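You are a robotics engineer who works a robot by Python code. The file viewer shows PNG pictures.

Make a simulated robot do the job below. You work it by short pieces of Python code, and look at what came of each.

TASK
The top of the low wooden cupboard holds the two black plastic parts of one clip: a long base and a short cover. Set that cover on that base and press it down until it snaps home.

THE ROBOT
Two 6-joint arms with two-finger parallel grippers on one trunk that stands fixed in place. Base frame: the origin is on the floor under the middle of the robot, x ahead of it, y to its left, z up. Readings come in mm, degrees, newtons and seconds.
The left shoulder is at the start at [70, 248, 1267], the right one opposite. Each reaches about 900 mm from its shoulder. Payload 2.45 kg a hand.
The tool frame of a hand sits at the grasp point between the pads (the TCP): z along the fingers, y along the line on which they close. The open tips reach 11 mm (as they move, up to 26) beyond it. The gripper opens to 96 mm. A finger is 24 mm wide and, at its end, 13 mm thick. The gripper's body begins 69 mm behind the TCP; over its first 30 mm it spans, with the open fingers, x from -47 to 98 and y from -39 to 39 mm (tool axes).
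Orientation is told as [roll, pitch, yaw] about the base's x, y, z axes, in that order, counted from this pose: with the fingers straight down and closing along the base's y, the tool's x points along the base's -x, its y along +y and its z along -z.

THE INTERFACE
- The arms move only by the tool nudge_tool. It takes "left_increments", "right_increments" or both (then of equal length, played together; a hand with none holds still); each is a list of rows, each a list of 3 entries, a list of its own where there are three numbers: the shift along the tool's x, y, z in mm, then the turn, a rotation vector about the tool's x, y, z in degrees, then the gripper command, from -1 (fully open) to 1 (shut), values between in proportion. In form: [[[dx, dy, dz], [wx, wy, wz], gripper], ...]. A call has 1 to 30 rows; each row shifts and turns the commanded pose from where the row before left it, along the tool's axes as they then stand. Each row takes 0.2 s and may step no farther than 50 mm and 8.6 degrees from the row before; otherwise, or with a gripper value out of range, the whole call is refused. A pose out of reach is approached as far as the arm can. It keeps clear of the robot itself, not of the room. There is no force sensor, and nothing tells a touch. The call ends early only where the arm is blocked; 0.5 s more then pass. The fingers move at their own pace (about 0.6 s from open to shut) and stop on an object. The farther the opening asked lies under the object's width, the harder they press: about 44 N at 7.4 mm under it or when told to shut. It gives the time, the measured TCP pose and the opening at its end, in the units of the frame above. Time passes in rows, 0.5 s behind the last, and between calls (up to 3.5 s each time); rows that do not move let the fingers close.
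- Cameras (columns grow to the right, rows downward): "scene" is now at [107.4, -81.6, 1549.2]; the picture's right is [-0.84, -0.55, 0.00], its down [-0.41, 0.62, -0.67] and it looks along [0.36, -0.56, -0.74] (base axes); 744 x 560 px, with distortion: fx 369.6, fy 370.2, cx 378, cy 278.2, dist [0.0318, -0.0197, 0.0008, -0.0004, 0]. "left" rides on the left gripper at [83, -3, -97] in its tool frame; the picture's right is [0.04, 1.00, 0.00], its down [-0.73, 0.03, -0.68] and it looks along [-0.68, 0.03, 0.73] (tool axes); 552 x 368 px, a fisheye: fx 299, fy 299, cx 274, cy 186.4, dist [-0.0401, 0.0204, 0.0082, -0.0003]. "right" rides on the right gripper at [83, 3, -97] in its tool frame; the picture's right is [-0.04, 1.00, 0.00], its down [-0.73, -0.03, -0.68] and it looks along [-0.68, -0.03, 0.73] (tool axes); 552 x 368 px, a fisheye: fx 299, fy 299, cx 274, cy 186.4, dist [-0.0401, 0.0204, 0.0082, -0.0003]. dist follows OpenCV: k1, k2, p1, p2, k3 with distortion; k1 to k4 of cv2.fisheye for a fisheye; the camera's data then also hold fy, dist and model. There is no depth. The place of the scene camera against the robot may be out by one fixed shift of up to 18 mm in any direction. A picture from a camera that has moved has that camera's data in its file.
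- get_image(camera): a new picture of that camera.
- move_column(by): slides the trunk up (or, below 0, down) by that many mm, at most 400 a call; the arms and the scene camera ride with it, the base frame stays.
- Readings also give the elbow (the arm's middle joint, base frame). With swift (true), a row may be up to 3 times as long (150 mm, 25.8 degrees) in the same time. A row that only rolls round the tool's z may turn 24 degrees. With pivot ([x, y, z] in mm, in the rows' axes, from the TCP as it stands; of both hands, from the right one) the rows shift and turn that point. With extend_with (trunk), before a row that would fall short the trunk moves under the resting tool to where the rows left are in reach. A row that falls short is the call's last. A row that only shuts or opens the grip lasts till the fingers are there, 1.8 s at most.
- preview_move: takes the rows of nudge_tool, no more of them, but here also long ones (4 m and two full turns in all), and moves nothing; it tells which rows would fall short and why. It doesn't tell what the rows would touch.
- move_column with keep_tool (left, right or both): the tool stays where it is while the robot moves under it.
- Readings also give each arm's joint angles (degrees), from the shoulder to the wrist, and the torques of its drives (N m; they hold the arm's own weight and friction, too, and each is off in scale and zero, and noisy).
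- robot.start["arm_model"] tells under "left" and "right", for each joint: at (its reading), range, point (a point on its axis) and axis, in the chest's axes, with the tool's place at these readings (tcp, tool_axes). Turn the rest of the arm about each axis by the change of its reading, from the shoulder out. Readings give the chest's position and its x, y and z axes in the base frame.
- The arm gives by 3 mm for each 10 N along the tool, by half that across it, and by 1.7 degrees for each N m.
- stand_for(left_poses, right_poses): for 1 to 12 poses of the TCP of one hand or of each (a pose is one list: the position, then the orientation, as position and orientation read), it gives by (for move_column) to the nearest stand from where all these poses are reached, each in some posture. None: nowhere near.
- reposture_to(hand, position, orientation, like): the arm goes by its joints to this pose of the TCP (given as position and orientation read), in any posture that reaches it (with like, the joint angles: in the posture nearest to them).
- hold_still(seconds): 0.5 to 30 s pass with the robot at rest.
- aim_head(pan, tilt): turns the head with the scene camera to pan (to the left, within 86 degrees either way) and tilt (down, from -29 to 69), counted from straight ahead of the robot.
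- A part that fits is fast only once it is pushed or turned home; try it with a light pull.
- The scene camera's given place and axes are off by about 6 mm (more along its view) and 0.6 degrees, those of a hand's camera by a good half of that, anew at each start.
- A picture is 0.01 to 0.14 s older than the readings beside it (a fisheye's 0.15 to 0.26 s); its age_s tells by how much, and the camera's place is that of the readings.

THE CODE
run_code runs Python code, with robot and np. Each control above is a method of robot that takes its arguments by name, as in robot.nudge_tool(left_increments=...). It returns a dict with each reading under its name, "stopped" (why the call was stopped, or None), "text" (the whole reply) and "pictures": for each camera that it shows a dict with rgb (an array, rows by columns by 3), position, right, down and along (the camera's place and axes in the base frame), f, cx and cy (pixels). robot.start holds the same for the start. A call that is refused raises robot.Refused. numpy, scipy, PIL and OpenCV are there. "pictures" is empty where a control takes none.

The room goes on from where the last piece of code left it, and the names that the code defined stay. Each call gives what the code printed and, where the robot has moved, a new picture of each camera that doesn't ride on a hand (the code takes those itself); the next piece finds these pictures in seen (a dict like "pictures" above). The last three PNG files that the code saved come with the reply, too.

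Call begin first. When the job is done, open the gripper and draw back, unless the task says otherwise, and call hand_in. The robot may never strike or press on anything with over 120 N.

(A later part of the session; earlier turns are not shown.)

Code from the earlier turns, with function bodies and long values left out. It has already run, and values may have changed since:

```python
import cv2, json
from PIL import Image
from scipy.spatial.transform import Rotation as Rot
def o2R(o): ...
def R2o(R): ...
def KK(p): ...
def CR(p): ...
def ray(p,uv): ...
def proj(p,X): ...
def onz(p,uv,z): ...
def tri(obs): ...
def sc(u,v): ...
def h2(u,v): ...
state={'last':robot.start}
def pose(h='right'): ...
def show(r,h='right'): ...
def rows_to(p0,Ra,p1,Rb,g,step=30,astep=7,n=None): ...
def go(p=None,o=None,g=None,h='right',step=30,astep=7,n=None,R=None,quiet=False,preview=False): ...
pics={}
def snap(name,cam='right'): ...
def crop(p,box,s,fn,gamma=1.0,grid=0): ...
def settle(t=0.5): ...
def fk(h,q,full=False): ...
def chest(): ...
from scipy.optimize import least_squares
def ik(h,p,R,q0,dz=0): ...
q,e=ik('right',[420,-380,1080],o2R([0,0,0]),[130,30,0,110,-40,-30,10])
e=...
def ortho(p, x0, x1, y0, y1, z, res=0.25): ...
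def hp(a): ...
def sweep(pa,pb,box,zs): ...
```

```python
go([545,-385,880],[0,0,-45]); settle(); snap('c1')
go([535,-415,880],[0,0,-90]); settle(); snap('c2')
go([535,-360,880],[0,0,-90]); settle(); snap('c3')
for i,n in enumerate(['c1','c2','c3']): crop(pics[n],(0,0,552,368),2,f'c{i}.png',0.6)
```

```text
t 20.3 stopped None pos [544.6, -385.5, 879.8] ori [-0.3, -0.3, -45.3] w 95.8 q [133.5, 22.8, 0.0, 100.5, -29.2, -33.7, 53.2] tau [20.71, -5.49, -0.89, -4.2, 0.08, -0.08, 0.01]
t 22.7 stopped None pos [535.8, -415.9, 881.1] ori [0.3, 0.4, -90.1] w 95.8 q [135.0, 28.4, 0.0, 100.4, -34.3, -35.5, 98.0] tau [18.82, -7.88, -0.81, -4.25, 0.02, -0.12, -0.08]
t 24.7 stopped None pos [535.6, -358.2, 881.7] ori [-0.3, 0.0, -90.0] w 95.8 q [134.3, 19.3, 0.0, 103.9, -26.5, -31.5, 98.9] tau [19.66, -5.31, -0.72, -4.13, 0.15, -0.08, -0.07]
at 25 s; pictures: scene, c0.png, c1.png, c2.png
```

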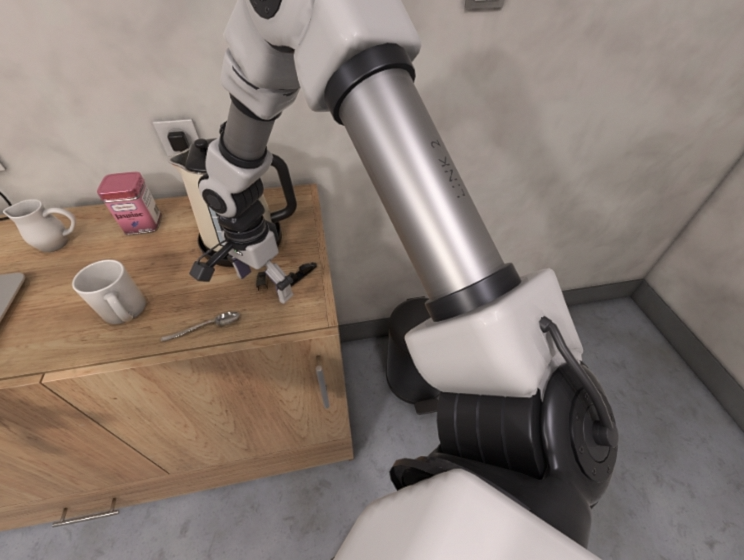

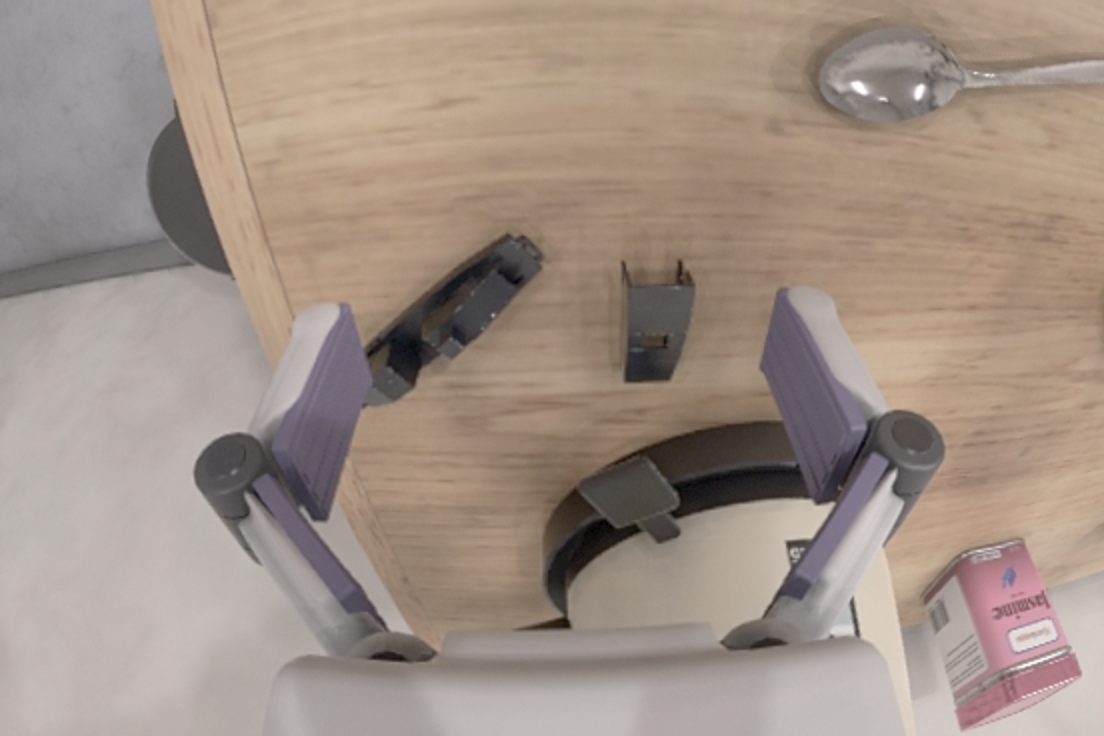

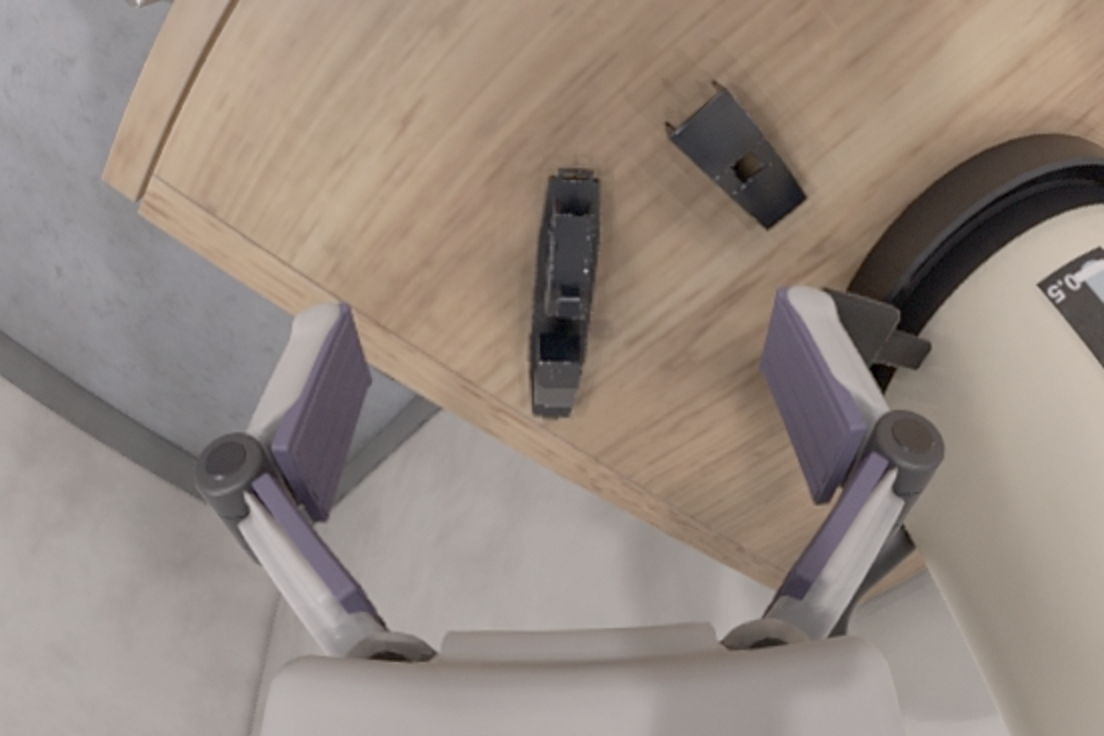

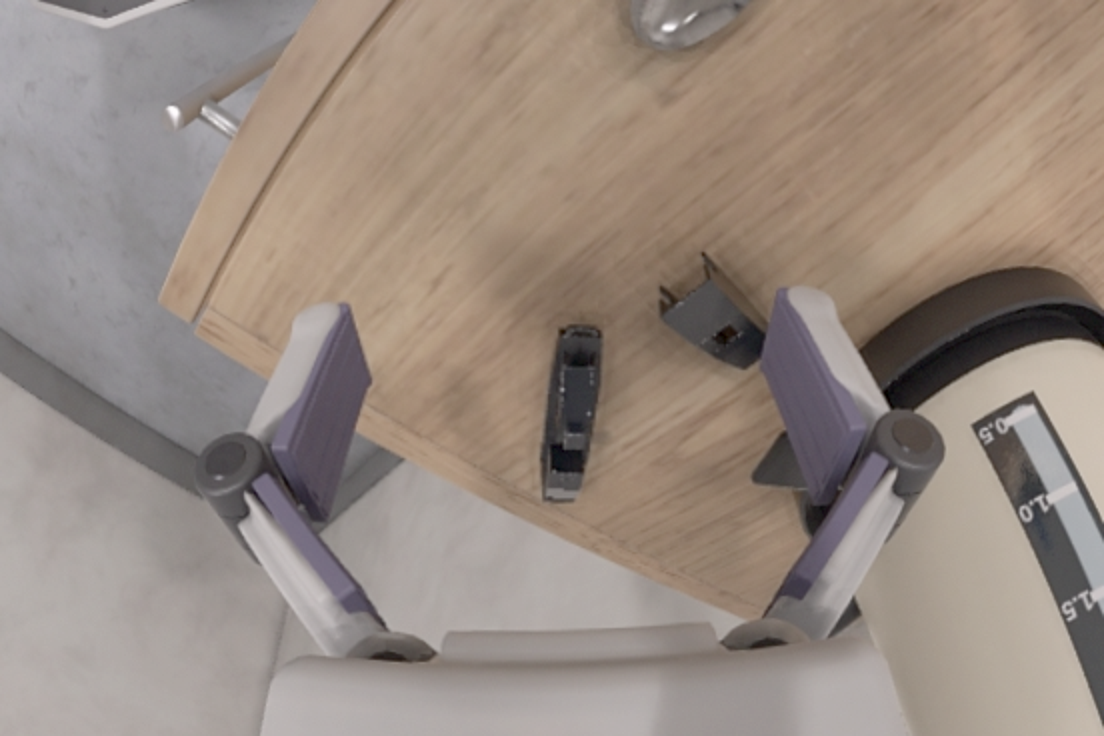

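```python
crop(pics['c2'],(250,30,420,220),6,'c0.png',0.5,10)
crop(pics['c1'],(175,105,365,215),6,'c1.png',0.5,10)
crop(pics['b2'],(135,80,365,210),6,'c2.png',0.5,10)
```

```text
at 25 s; pictures: c0.png, c1.png, c2.png
```

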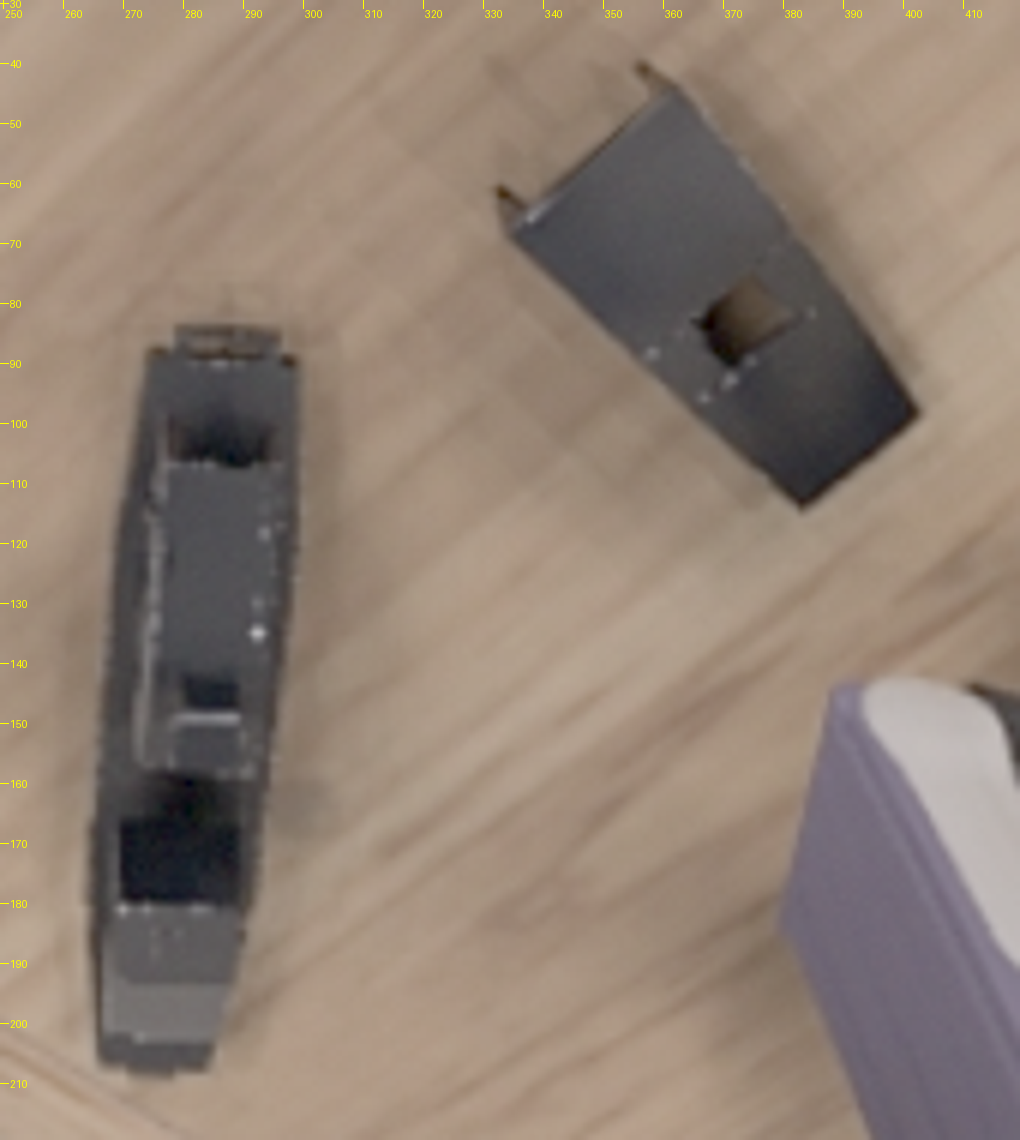

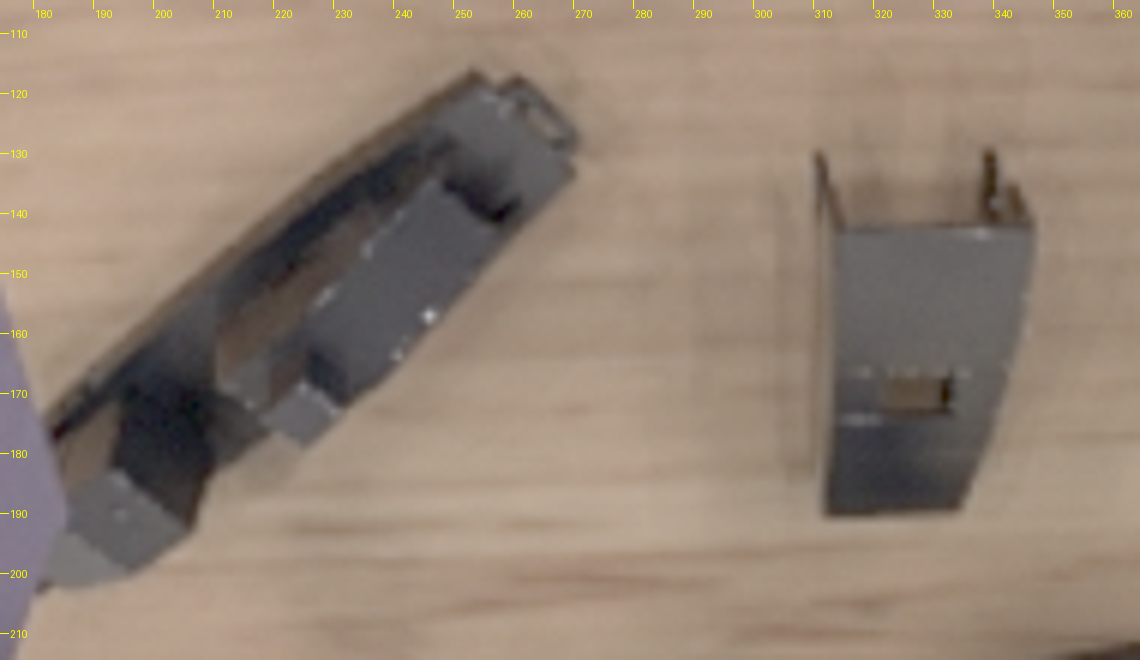

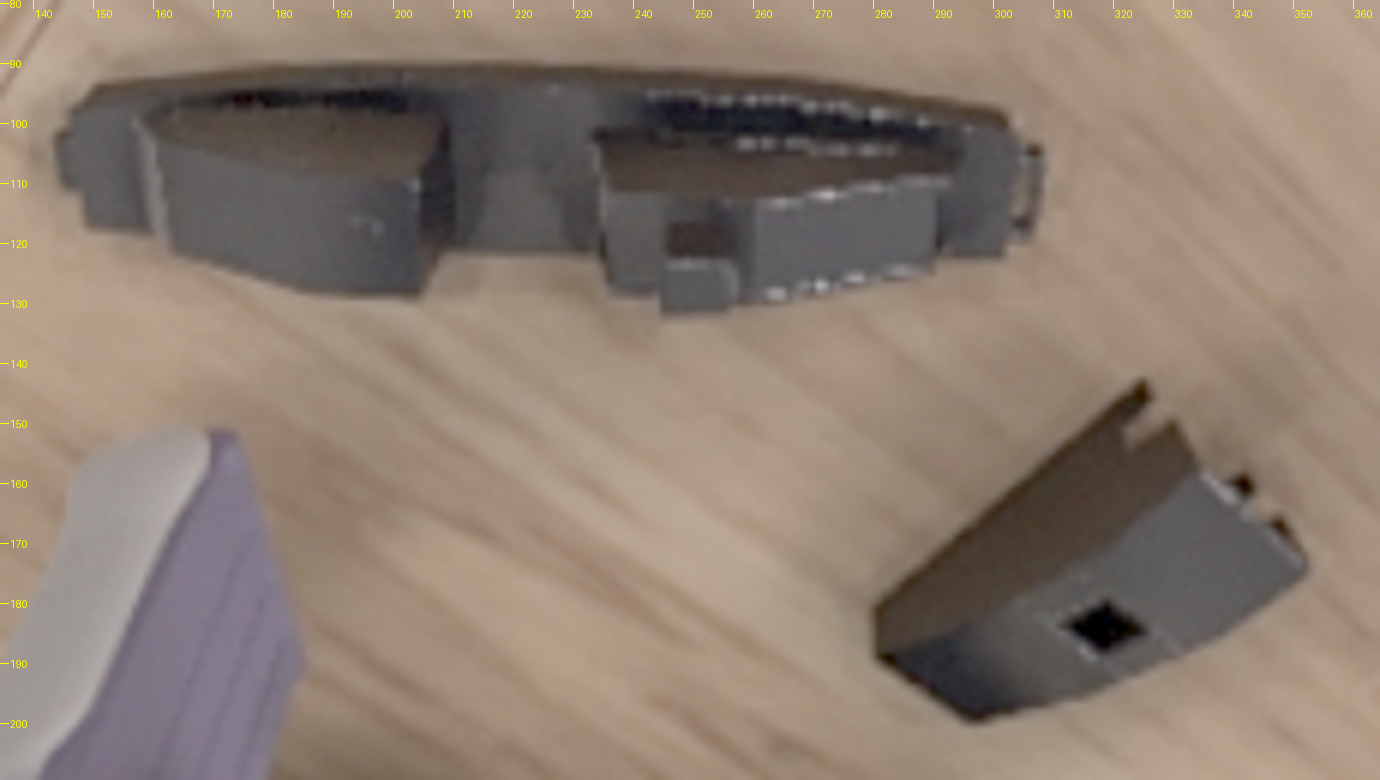

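```python
go([520,-400,885],[0,0,-45]);
go([540,-420,880],[0,0,30]); settle(); snap('d1')
go([525,-440,880],[0,0,60]); settle(); snap('d2')
go([510,-430,875],[0,0,0]); settle(); snap('d3')
for n,p in pics.items():
    P,R=p['tcp']; print(n,R.T@(p['position']-P),Rot.from_matrix(R.T@CR(p)).as_rotvec(degrees=True))
for i,n in enumerate(['d1','d2','d3']): crop(pics[n],(0,0,552,368),2,f'c{i}.png',0.6)
```

```text
t 27.0 stopped None pos [520.6, -401.1, 883.7] ori [0.4, 0.0, -44.9] w 95.8 q [136.7, 27.8, 0.0, 104.8, -37.1, -33.6, 57.2] tau [18.52, -7.8, -0.84, -4.05, 0.17, -0.15, -0.01]
t 29.6 stopped None pos [541.4, -419.0, 880.5] ori [-0.2, 0.4, 30.2] w 95.8 q [134.0, 28.0, 0.0, 98.8, -34.0, -36.5, -22.7] tau [20.22, -7.07, -0.93, -4.53, 0.16, -0.11, 0.0]
t 31.4 stopped None pos [524.6, -440.4, 881.2] ori [0.1, -0.1, 59.9] w 95.8 q [136.2, 33.3, 0.0, 100.7, -40.4, -37.4, -50.2] tau [18.59, -8.94, -0.46, -3.72, 0.12, -0.15, -0.05]
t 34.1 stopped None pos [507.9, -430.3, 874.1] ori [0.1, -0.2, 0.0] w 95.8 q [137.0, 33.8, 0.0, 104.9, -44.9, -34.9, 14.4] tau [18.62, -9.18, -0.73, -3.99, 0.18, -0.17, -0.04]
a1 [ 84.48   5.59 -97.9 ] [-32.93 -34.39  87.58]
a2 [ 84.15   3.5  -98.68] [-32.84 -34.28  87.64]
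a3 [ 82.85   3.65 -98.24] [-32.78 -34.2   87.59]
b1 [ 83.1    4.38 -97.94] [-32.89 -34.15  87.66]
b2 [ 83.84   3.81 -97.66] [-33.11 -34.42  87.53]
c1 [ 83.54   4.14 -97.82] [-33.14 -34.07  87.67]
c2 [ 85.99   2.41 -98.29] [-32.92 -34.28  87.4 ]
c3 [ 84.     3.29 -97.42] [-33.1  -34.35  87.54]
d1 [ 83.78   5.06 -97.94] [-33.03 -34.15  87.59]
d2 [ 83.52   4.32 -96.79] [-32.8  -34.41  87.73]
d3 [ 83.42   3.72 -98.04] [-32.96 -34.33  87.46]
at 35 s; pictures: scene, c0.png, c1.png, c2.png
```

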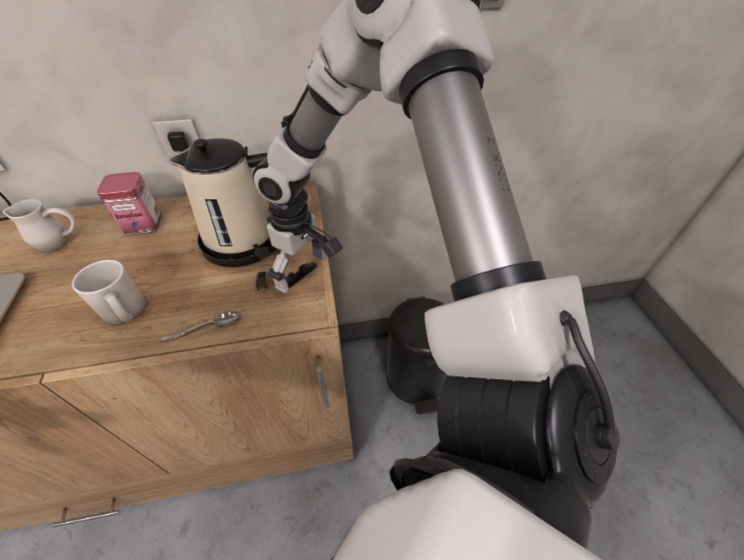

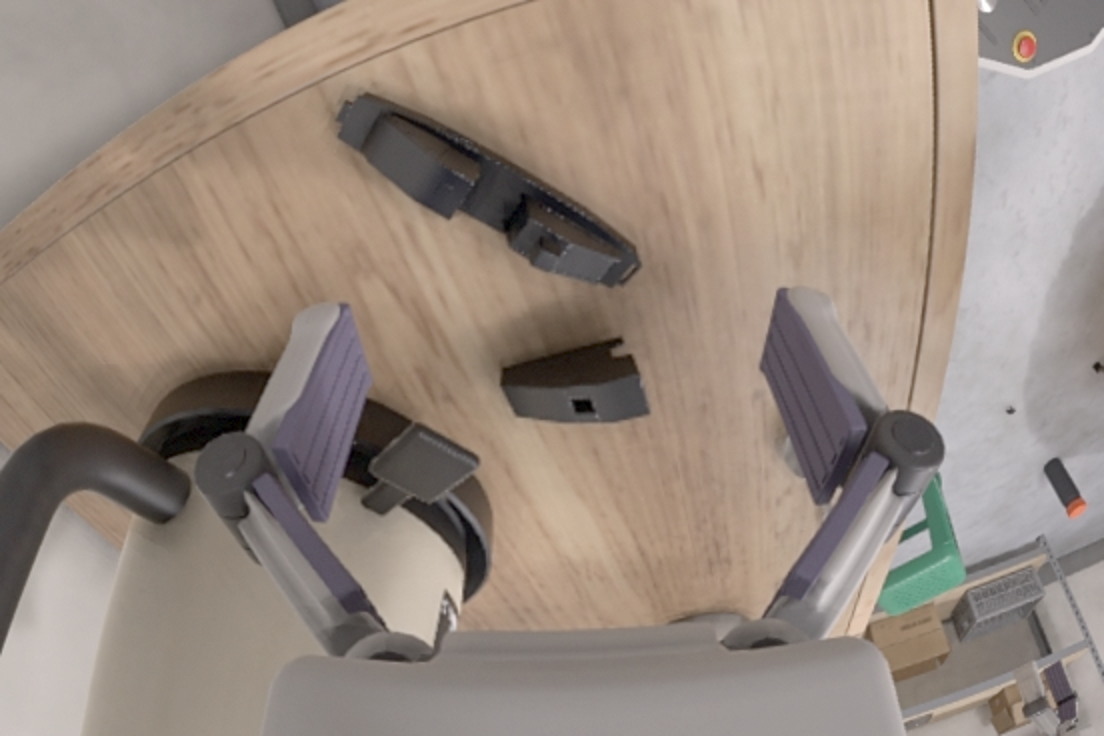

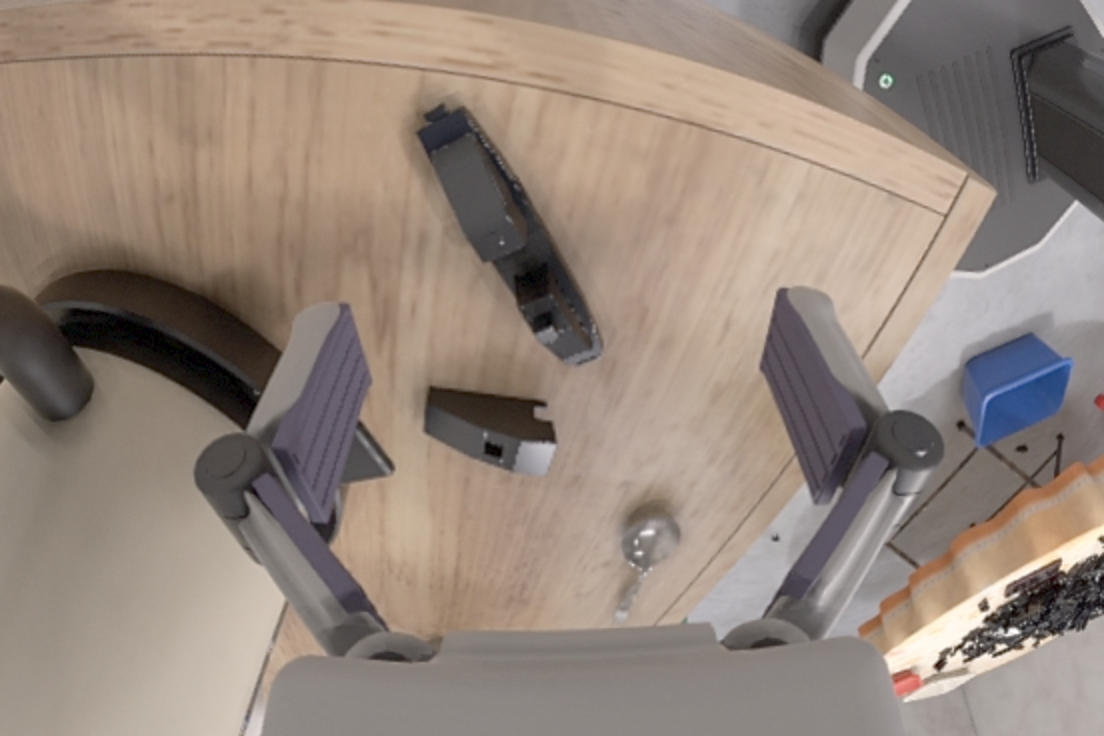

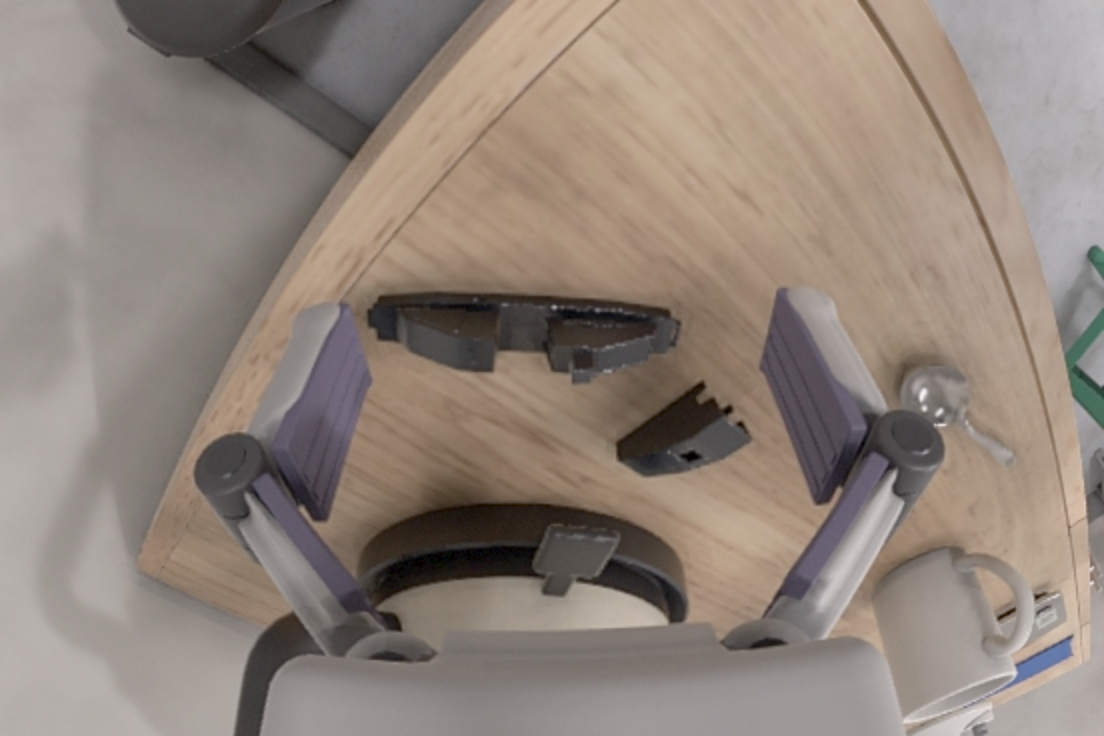

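```python
import itertools, copy, time
BOX=(410,680,-560,-240);RES=0.5
def fmask_open():
    m=np.full((368,552),255,np.uint8)
    for poly in [[(140,145),(180,145),(192,190),(172,262),(225,310),(225,368),(125,368),(130,310),(90,240),(100,205),(120,200)],
                 [(385,138),(420,138),(450,200),(478,212),(470,255),(425,315),(450,330),(450,368),(350,368),(355,305),(400,250),(374,185)],
                 [(125,305),(450,305),(450,368),(125,368)]]:
        cv2.fillPoly(m,[np.array(poly,np.int32)],0)
    return m
FM=fmask_open()
def woodmask(p,fm=FM):
    a=cv2.GaussianBlur(p['rgb'],(0,0),1).astype(float)
    m=((a[...,0]-a[...,2])/(a.sum(2)+1)>0.085)&(a[...,0]>70)
    m=cv2.erode(m.astype(np.uint8)*255,np.ones((7,7),np.uint8))
    if fm is not None: m&=fm
    m[:3]=0;m[-3:]=0;m[:,:3]=0;m[:,-3:]=0
    return m
xs=np.arange(BOX[1],BOX[0],-RES);ys=np.arange(BOX[3],BOX[2],-RES);GX,GY=np.meshgrid(xs,ys,indexing='ij')
ONT=((GX-GY)>800)&((GX+GY)>45)&(np.hypot(GX-715,GY+450)>100)
def orth2(p,z,fm=FM):
    uv=proj(p,np.c_[GX.ravel(),GY.ravel(),np.full(GX.size,z)]).reshape(*GX.shape,2).astype(np.float32)
    g=np.log(cv2.cvtColor(p['rgb'],cv2.COLOR_RGB2GRAY).astype(np.float32)+5)
    a=cv2.remap(g,uv[...,0],uv[...,1],cv2.INTER_CUBIC)
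    m=(cv2.remap(woodmask(p,fm),uv[...,0],uv[...,1],cv2.INTER_NEAREST)>0)&ONT
    d=np.sqrt((GX-p['position'][0])**2+(GY-p['position'][1])**2+(z-p['position'][2])**2); m&=d<270
    mf=m.astype(np.float32)
    lo=cv2.GaussianBlur(a*mf,(0,0),6)/(cv2.GaussianBlur(mf,(0,0),6)+1e-4)
    return cv2.GaussianBlur((a-lo)*mf,(0,0),1.2),m
def match(A,B,W=24,S=16,step=24,thr=0.7):
    (a,ma),(b,mb)=A,B;out=[]
    for i in range(W+S,a.shape[0]-W-S,step):
        for j in range(W+S,a.shape[1]-W-S,step):
            if not(ma[i,j] and mb[i,j]):continue
            if ma[i-W:i+W+1,j-W:j+W+1].mean()<.98 or mb[i-W:i+W+1,j-W:j+W+1].mean()<.98: continue
            c=cv2.matchTemplate(b[i-W-S:i+W+S+1,j-W-S:j+W+S+1],a[i-W:i+W+1,j-W:j+W+1],cv2.TM_CCOEFF_NORMED)
            k,l=np.unravel_index(c.argmax(),c.shape)
            if c[k,l]<thr or min(k,l)==0 or max(k,l)==2*S: continue
            g=np.array([c[k+1,l]-c[k-1,l],c[k,l+1]-c[k,l-1]])/2
            hxy=(c[k+1,l+1]-c[k+1,l-1]-c[k-1,l+1]+c[k-1,l-1])/4
            H=-np.array([[c[k+1,l]-2*c[k,l]+c[k-1,l],hxy],[hxy,c[k,l+1]-2*c[k,l]+c[k,l-1]]])
            w,V=np.linalg.eigh(H)
            if w[0]<=1e-3: continue
            d=np.linalg.solve(H,g)
            if np.abs(d).max()>1.5: continue
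            d=d+[k-S,l-S]
            out.append((np.array([xs[i],ys[j]]),np.array([xs[i],ys[j]])-d*RES,(V*np.sqrt(w/0.1)).T))
    return out
def camray(p,uv):
    return ray(p,uv)@CR(p)
def setpose(p,t,R):
    q=dict(p);q['position']=t;q['right'],q['down'],q['along']=R.T;return q
def orthon(R):
    U,_,Vt=np.linalg.svd(R);return U@Vt
def pairs(cur,names,z,S):
    O={n:orth2(cur[n],z) for n in names};M=[]
    for a,b in itertools.combinations(names,2):
        m=match(O[a],O[b],S=S)
        if len(m)<4: continue
        Pa=np.array([np.r_[x[0],z] for x in m]);Pb=np.array([np.r_[x[1],z] for x in m])
        da=(Pa-cur[a]['position'])@CR(cur[a]);db=(Pb-cur[b]['position'])@CR(cur[b])
        M.append((a,b,da,db,np.array([x[2] for x in m])))
    return M
def applyx(n,mount,dv):
    p=pics[n];R=orthon(CR(p));t=p['position']+R@mount[:3]+dv[:3]
    return t,Rot.from_rotvec(dv[3:],degrees=True).as_matrix()@R@Rot.from_rotvec(mount[3:],degrees=True).as_matrix()
def BA(M,names,x0,sp=0.5,sr=0.12):
    def f(x):
        z=x[0];mount=x[1:7];T={n:applyx(n,mount,x[7+6*i:13+6*i]) for i,n in enumerate(names)};res=[]
        for a,b,da,db,Wt in M:
            def hit(n,d):
                t,R=T[n];w=d@R.T;return t[:2]+w[:,:2]*((z-t[2])/w[:,2])[:,None]
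            e=np.einsum('nij,nj->ni',Wt,hit(a,da)-hit(b,db)).ravel()/0.1
            res.append(e/np.sqrt(1+(e/2)**2)*0.5)
        res.append(mount/[3,3,3,.4,.4,.4]);res.append((x[7:].reshape(-1,6)/[sp,sp,sp,sr,sr,sr]).ravel())
        return np.concatenate(res)
    s=least_squares(f,x0,x_scale=1.0,max_nfev=40);return s
names=list(pics);x=np.r_[820.,np.zeros(6+6*len(names))];cur={n:pics[n] for n in names}
for it,S in enumerate([16,8,4]):
    t0=time.time();M=pairs(cur,names,x[0],S);s=BA(M,names,x);x=s.x
    cur={n:setpose(pics[n],*applyx(n,x[1:7],x[7+6*i:13+6*i])) for i,n in enumerate(names)}
    print(it,sum(len(m[2]) for m in M),'z',x[0],'mount',x[1:7],'med',np.median(np.abs(s.fun))*.2,time.time()-t0)
print(x[7:].reshape(-1,6)); print(np.sqrt(np.diag(np.linalg.inv(s.jac.T@s.jac)))[:7])
```

```text
0 2075 z 821.9175705970275 mount [-3.43 -1.01 -0.48  0.19  0.    0.57] med 0.02633168735301579 25.20459747314453
1 2365 z 821.9141403086754 mount [-3.41 -1.03 -0.57  0.18  0.01  0.56] med 0.02088952284890247 17.09001851081848
2 2186 z 821.9127598324634 mount [-3.4  -1.02 -0.58  0.19  0.    0.57] med 0.020380452253900633 16.67146611213684
[[ 0.24 -0.16 -0.17  0.03 -0.07 -0.06]
 [ 0.33  0.13 -0.57  0.04 -0.04 -0.08]
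 [ 0.22 -0.32 -0.29  0.03 -0.09 -0.02]
 [-0.86 -0.1   0.09 -0.08  0.    0.03]
 [-0.38  0.37  0.73  0.01  0.07 -0.05]
 [-0.71 -0.4   0.44 -0.04  0.02 -0.04]
 [ 0.77  0.09  0.94  0.12 -0.17 -0.  ]
 [-0.17 -0.04  0.36  0.11  0.04  0.14]
 [ 0.09 -0.77 -0.56 -0.1  -0.09 -0.01]
 [ 0.02  0.62  0.08  0.06  0.01  0.1 ]
 [ 0.44  0.57 -1.05  0.    0.01 -0.04]]
[3.11 0.56 2.07 2.26 0.04 0.19 0.2 ]
at 35 s; pictures: none, as the robot has not moved
```

```python
ZT=x[0];MOUNT=x[1:7].copy();xBA=x.copy()
def px(box,s,X,Y): return np.array([box[0]+(X+.5)/s-.5,box[1]+(Y+.5)/s-.5])
B={'c2':(250,30),'c1':(175,105),'b2':(135,80)}
F={'covWideL':{'c2':(510,232),'c1':(838,230),'b2':(1199,473)},
'covWideR':{'c2':(675,88),'c1':(1035,226),'b2':(1309,568)},
'covNarL':{'c2':(803,510),'c1':(824,517),'b2':(877,657)},
'covNarR':{'c2':(920,412),'c1':(962,510),'b2':(975,722)},
'covFootL':{'c2':(498,187),'c1':(818,149),'b2':(1145,379)},
'covFootR':{'c2':(640,63),'c1':(990,148),'b2':(1247,474)},
'hole':{'c2':(745,320),'c1':(917,394),'b2':(1105,626)},
'pegtop':{'c2':(208,745),'c1':(303,416),'b2':(698,287)},
'humpEndL':{'c2':(166,463),'c1':(440,178),'b2':(950,180)},
'humpEndR':{'c2':(272,467),'c1':(503,224),'b2':(935,272)},
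'plateEndR':{'c2':(299,355),'c1':(577,173),'b2':(1005,257)},
'hump2L':{'c2':(118,908),'c1':(118,468),'b2':(418,180)},
'hump2R':{'c2':(242,910),'c1':(195,528),'b2':(420,298)},
}
P3={}
for k,v in F.items():
    X,e=tri([(cur[n],px(B[n],6,*uv)) for n,uv in v.items()]);P3[k]=X;print(k,X-[0,0,ZT],np.abs(e).max())
```

```text
covWideL [ 564.24 -378.27   20.07] 0.3
covWideR [ 577.6  -365.28   19.5 ] 0.2
covNarL [ 597.96 -410.38    9.22] 0.3
covNarR [ 609.03 -399.08    9.13] 0.3
covFootL [ 567.06 -380.67   -0.05] 0.3
covFootR [ 580.   -368.07    0.03] 0.2
hole [ 585.47 -386.46   18.83] 0.8
pegtop [ 537.95 -424.35   26.58] 0.4
humpEndL [ 535.49 -402.12   13.47] 0.6
humpEndR [ 544.94 -403.4    12.26] 1.8
plateEndR [ 548.22 -396.23    5.48] 1.0
hump2L [ 529.04 -448.17   20.73] 1.4
hump2R [ 541.23 -450.44   19.71] 0.3
at 35 s; pictures: none, as the robot has not moved
```

```python
from PIL import ImageDraw
def plane(p,O,ea,eb,ra,rb,s=12,gamma=0.5,label='',tick=5):
    # columns along ea (ra), rows downward = decreasing eb (rb)
    A=np.arange(ra[0],ra[1],1/s);Bv=np.arange(rb[1],rb[0],-1/s)
    AA,BB=np.meshgrid(A,Bv);X=np.array(O)+AA[...,None]*np.array(ea)+BB[...,None]*np.array(eb)
    uv=proj(p,X.reshape(-1,3)).reshape(*AA.shape,2).astype(np.float32)
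    a=(255*(p['rgb']/255.)**gamma).astype(np.uint8)
    im=Image.fromarray(cv2.remap(a,uv[...,0],uv[...,1],cv2.INTER_CUBIC));d=ImageDraw.Draw(im)
    for v in range(int(np.ceil(ra[0]/tick))*tick,int(ra[1]),tick):
        d.text(((v-ra[0])*s+2,0),str(v),fill=(255,255,0));d.line([(v-ra[0])*s,0,(v-ra[0])*s,8],fill=(255,255,0))
        for w in range(int(np.ceil(rb[0]/tick))*tick,int(rb[1]),tick):
            X_,Y_=(v-ra[0])*s,(rb[1]-w)*s;d.rectangle([X_-.5,Y_-.5,X_+.5,Y_+.5],fill=(0,255,0))
    for w in range(int(np.ceil(rb[0]/tick))*tick,int(rb[1]),tick): d.text((0,(rb[1]-w)*s-5),str(w),fill=(255,255,0))
    d.text((30,14),label,fill=(255,0,0));return im
def stack(ims,fn,horiz=False):
    if horiz:
        o=Image.new('RGB',(sum(i.width for i in ims),max(i.height for i in ims)));x_=0
        for i in ims:o.paste(i,(x_,0));x_+=i.width
    else:
        o=Image.new('RGB',(max(i.width for i in ims),sum(i.height for i in ims)));y=0
        for i in ims:o.paste(i,(0,y));y+=i.height
    if fn:o.save(fn)
    return o
def dirs(a): a=np.radians(a);return np.array([np.cos(a),np.sin(a),0]),np.array([-np.sin(a),np.cos(a),0])
ez=np.array([0,0,1.])
ub,vb=dirs(84);Ob=np.array([537.95,-424.35,ZT])
stack([plane(cur[n],Ob+ez*5,ub,vb,(-70,40),(-16,16),11,label=n) for n in ['b2','c2','d2']],'c0.png')
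stack([plane(cur[n],Ob+vb*6,ub,ez,(-70,40),(-5,30),11,label=n) for n in ['b1','d3','a1']],'c1.png')
```

```text
at 35 s; pictures: c0.png, c1.png
```

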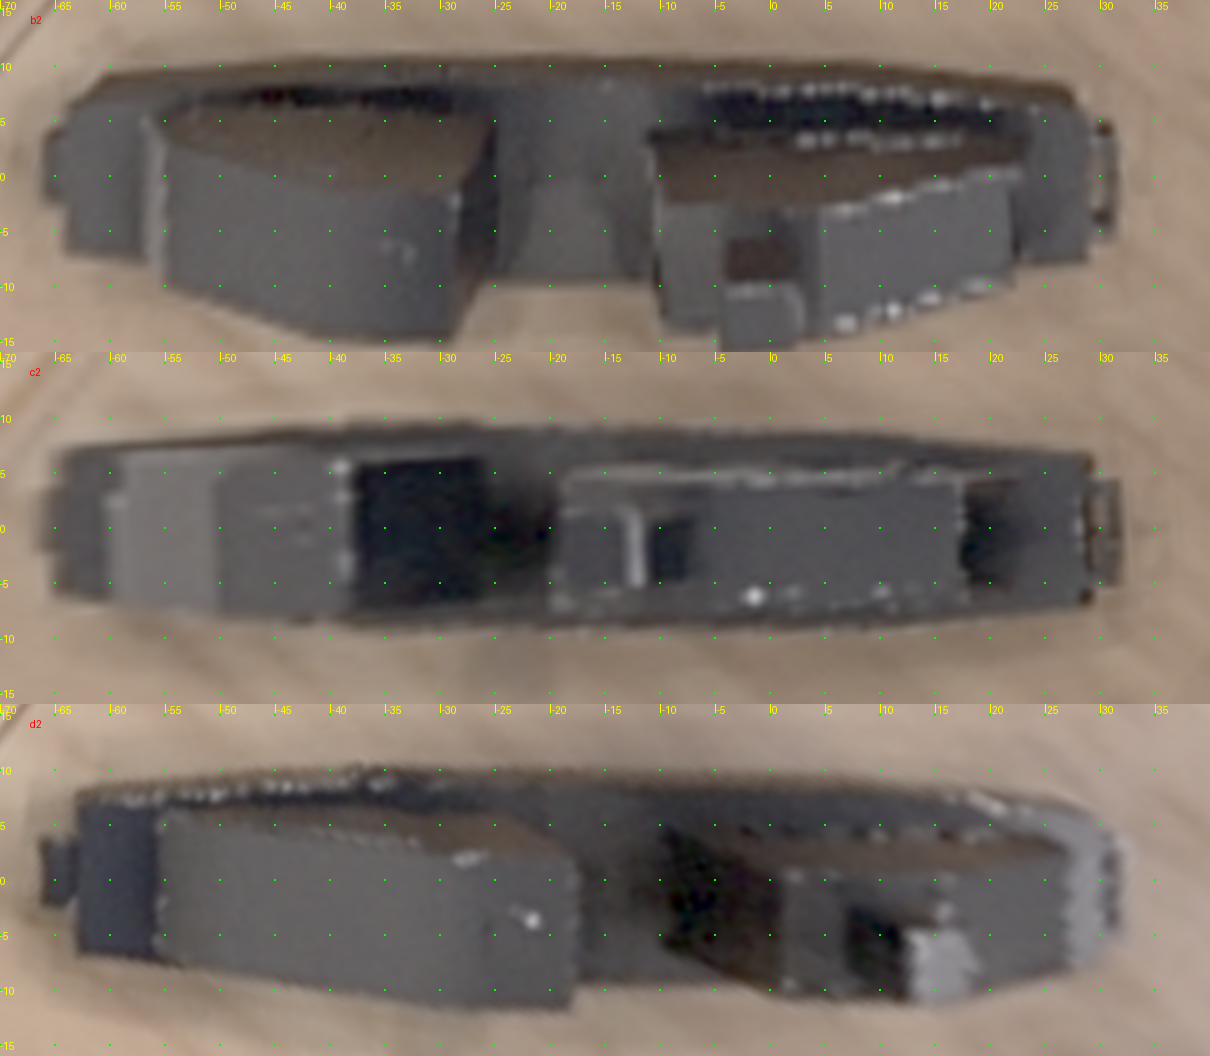

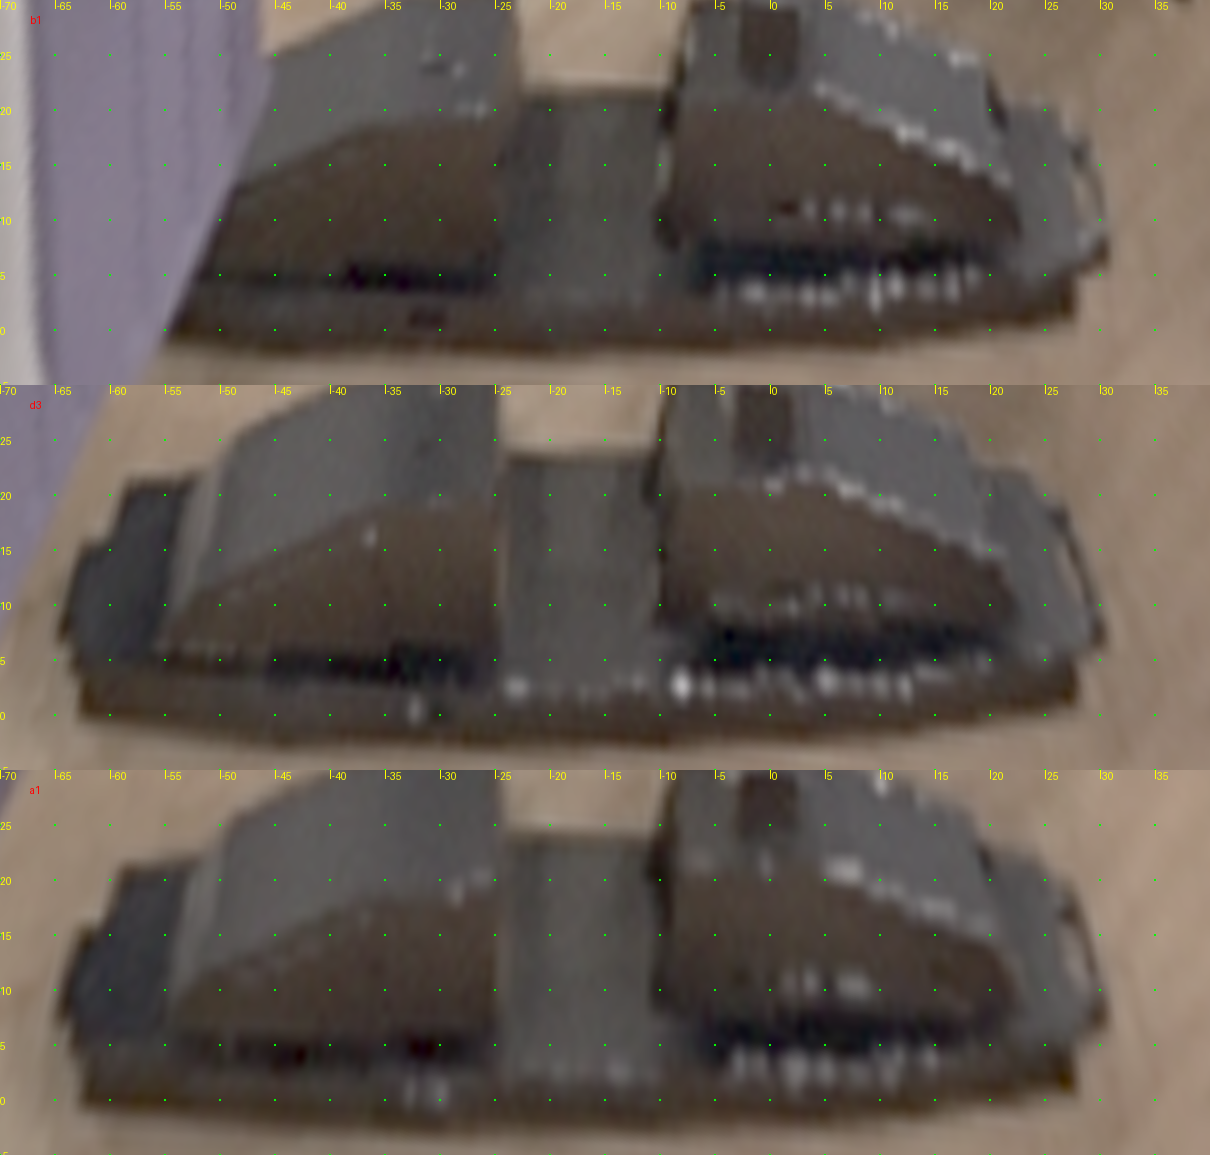

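```python
uc,vc=dirs(-45.3);Oc=np.array([585.47,-386.46,ZT])
stack([stack([plane(cur[n],Oc+ez*18.8,uc,vc,(-28,32),(-14,14),11,label=n) for n in ns],None,True) for ns in [['b2','c2'],['d2','d1'],['c1','c3']]],'c0.png')
stack([stack([plane(cur[n],Oc-vc*9.2,uc,ez,(-28,32),(-4,26),11,label=n) for n in ns],None,True) for ns in [['b2','d1'],['d2','d3'],['b1','a1']]],'c1.png')
```

```text
at 35 s; pictures: c0.png, c1.png
```

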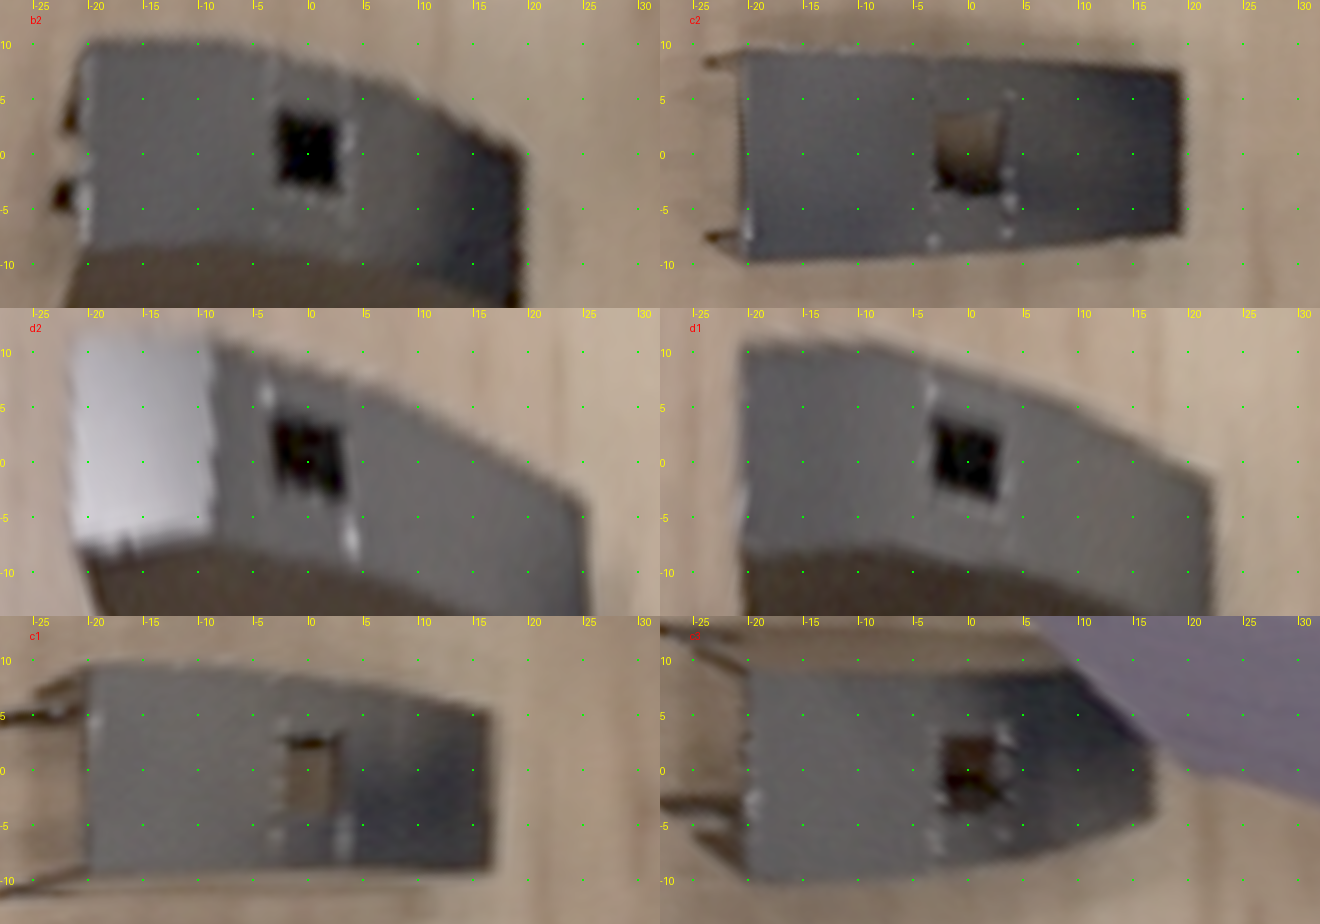

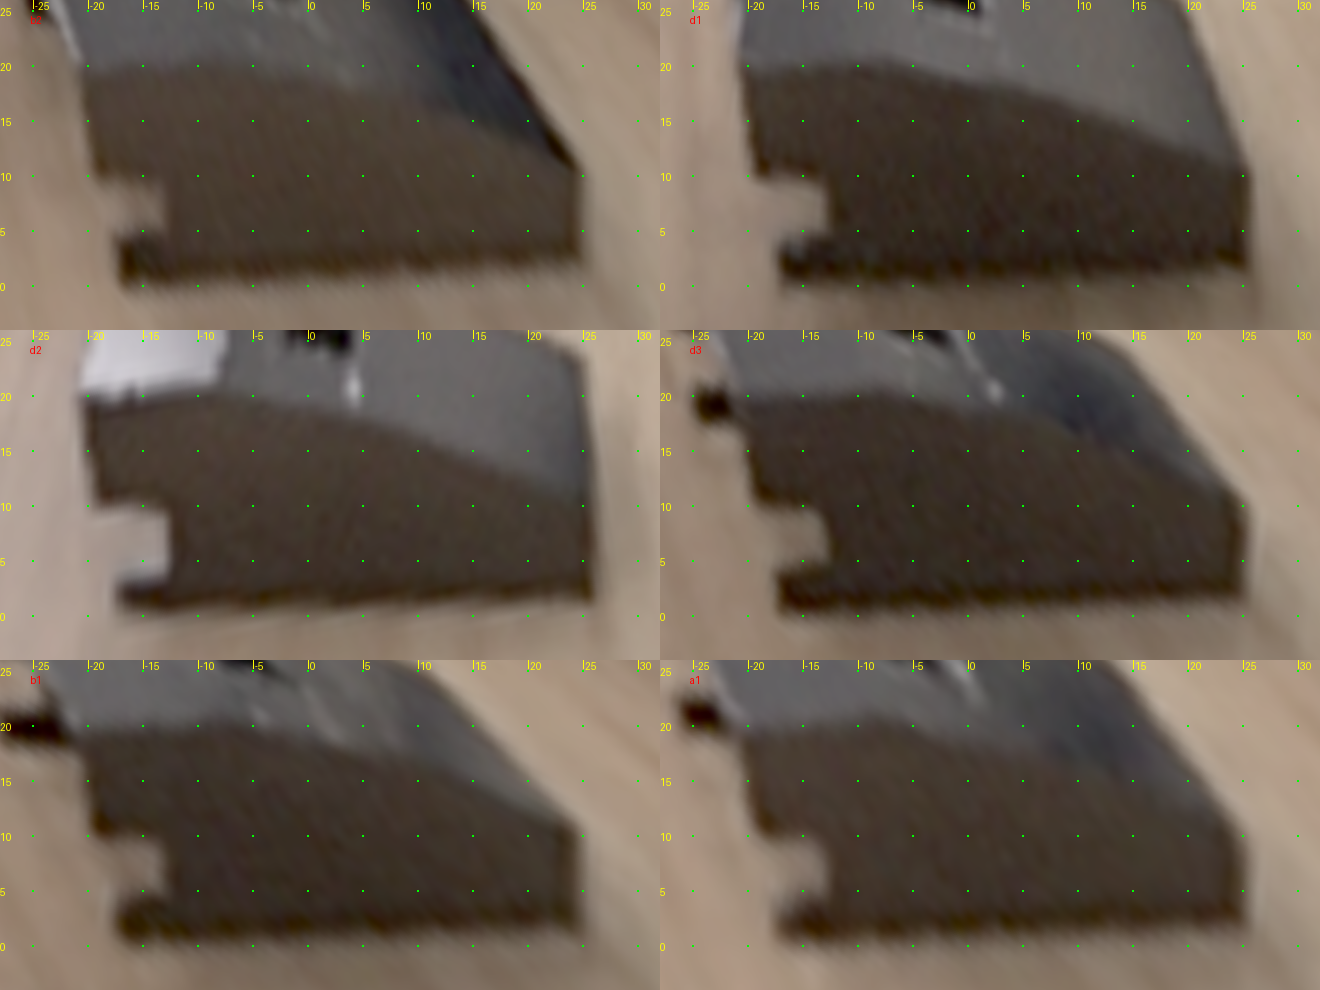

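```python
go([520,-400,900],[0,0,-20]); settle()
fp={}
for g in [-1,0.2,0.6]:
    go(g=g,n=5); settle(); fp[g]=snap('f%g'%g); fp[g]['w']=state['last']['right_grip_width']
crop(fp[-1],(130,120,440,280),4,'c0.png',0.8,10)
crop(fp[0.2],(190,100,370,280),6,'c1.png',0.8,10)
crop(fp[0.6],(190,100,370,280),6,'c2.png',0.8,10)
```

```text
t 35.8 stopped None pos [521.2, -400.2, 899.4] ori [0.0, -0.4, -20.3] w 95.8 q [138.7, 27.6, 0.0, 105.2, -37.1, -35.2, 32.8] tau [18.63, -6.76, -0.53, -4.41, 0.21, -0.05, -0.07]
t 37.4 stopped None pos [521.2, -400.0, 899.4] ori [0.0, -0.4, -20.2] w 95.8 q [138.7, 27.6, 0.0, 105.2, -37.1, -35.2, 32.7] tau [18.58, -7.85, -0.93, -4.06, 0.12, -0.1, -0.03]
t 39.5 stopped None pos [521.3, -399.7, 899.1] ori [0.0, -0.2, -20.2] w 38.6 q [138.6, 27.5, 0.0, 105.1, -36.7, -35.3, 32.4] tau [18.92, -7.32, -0.48, -3.76, 0.13, -0.1, -0.03]
t 41.4 stopped None pos [521.2, -400.1, 898.9] ori [0.1, -0.1, -20.2] w 19.7 q [138.6, 27.6, 0.0, 105.0, -36.7, -35.4, 32.2] tau [18.56, -7.48, -0.5, -4.35, 0.13, -0.09, -0.06]
at 42 s; pictures: scene, c0.png, c1.png, c2.png
```

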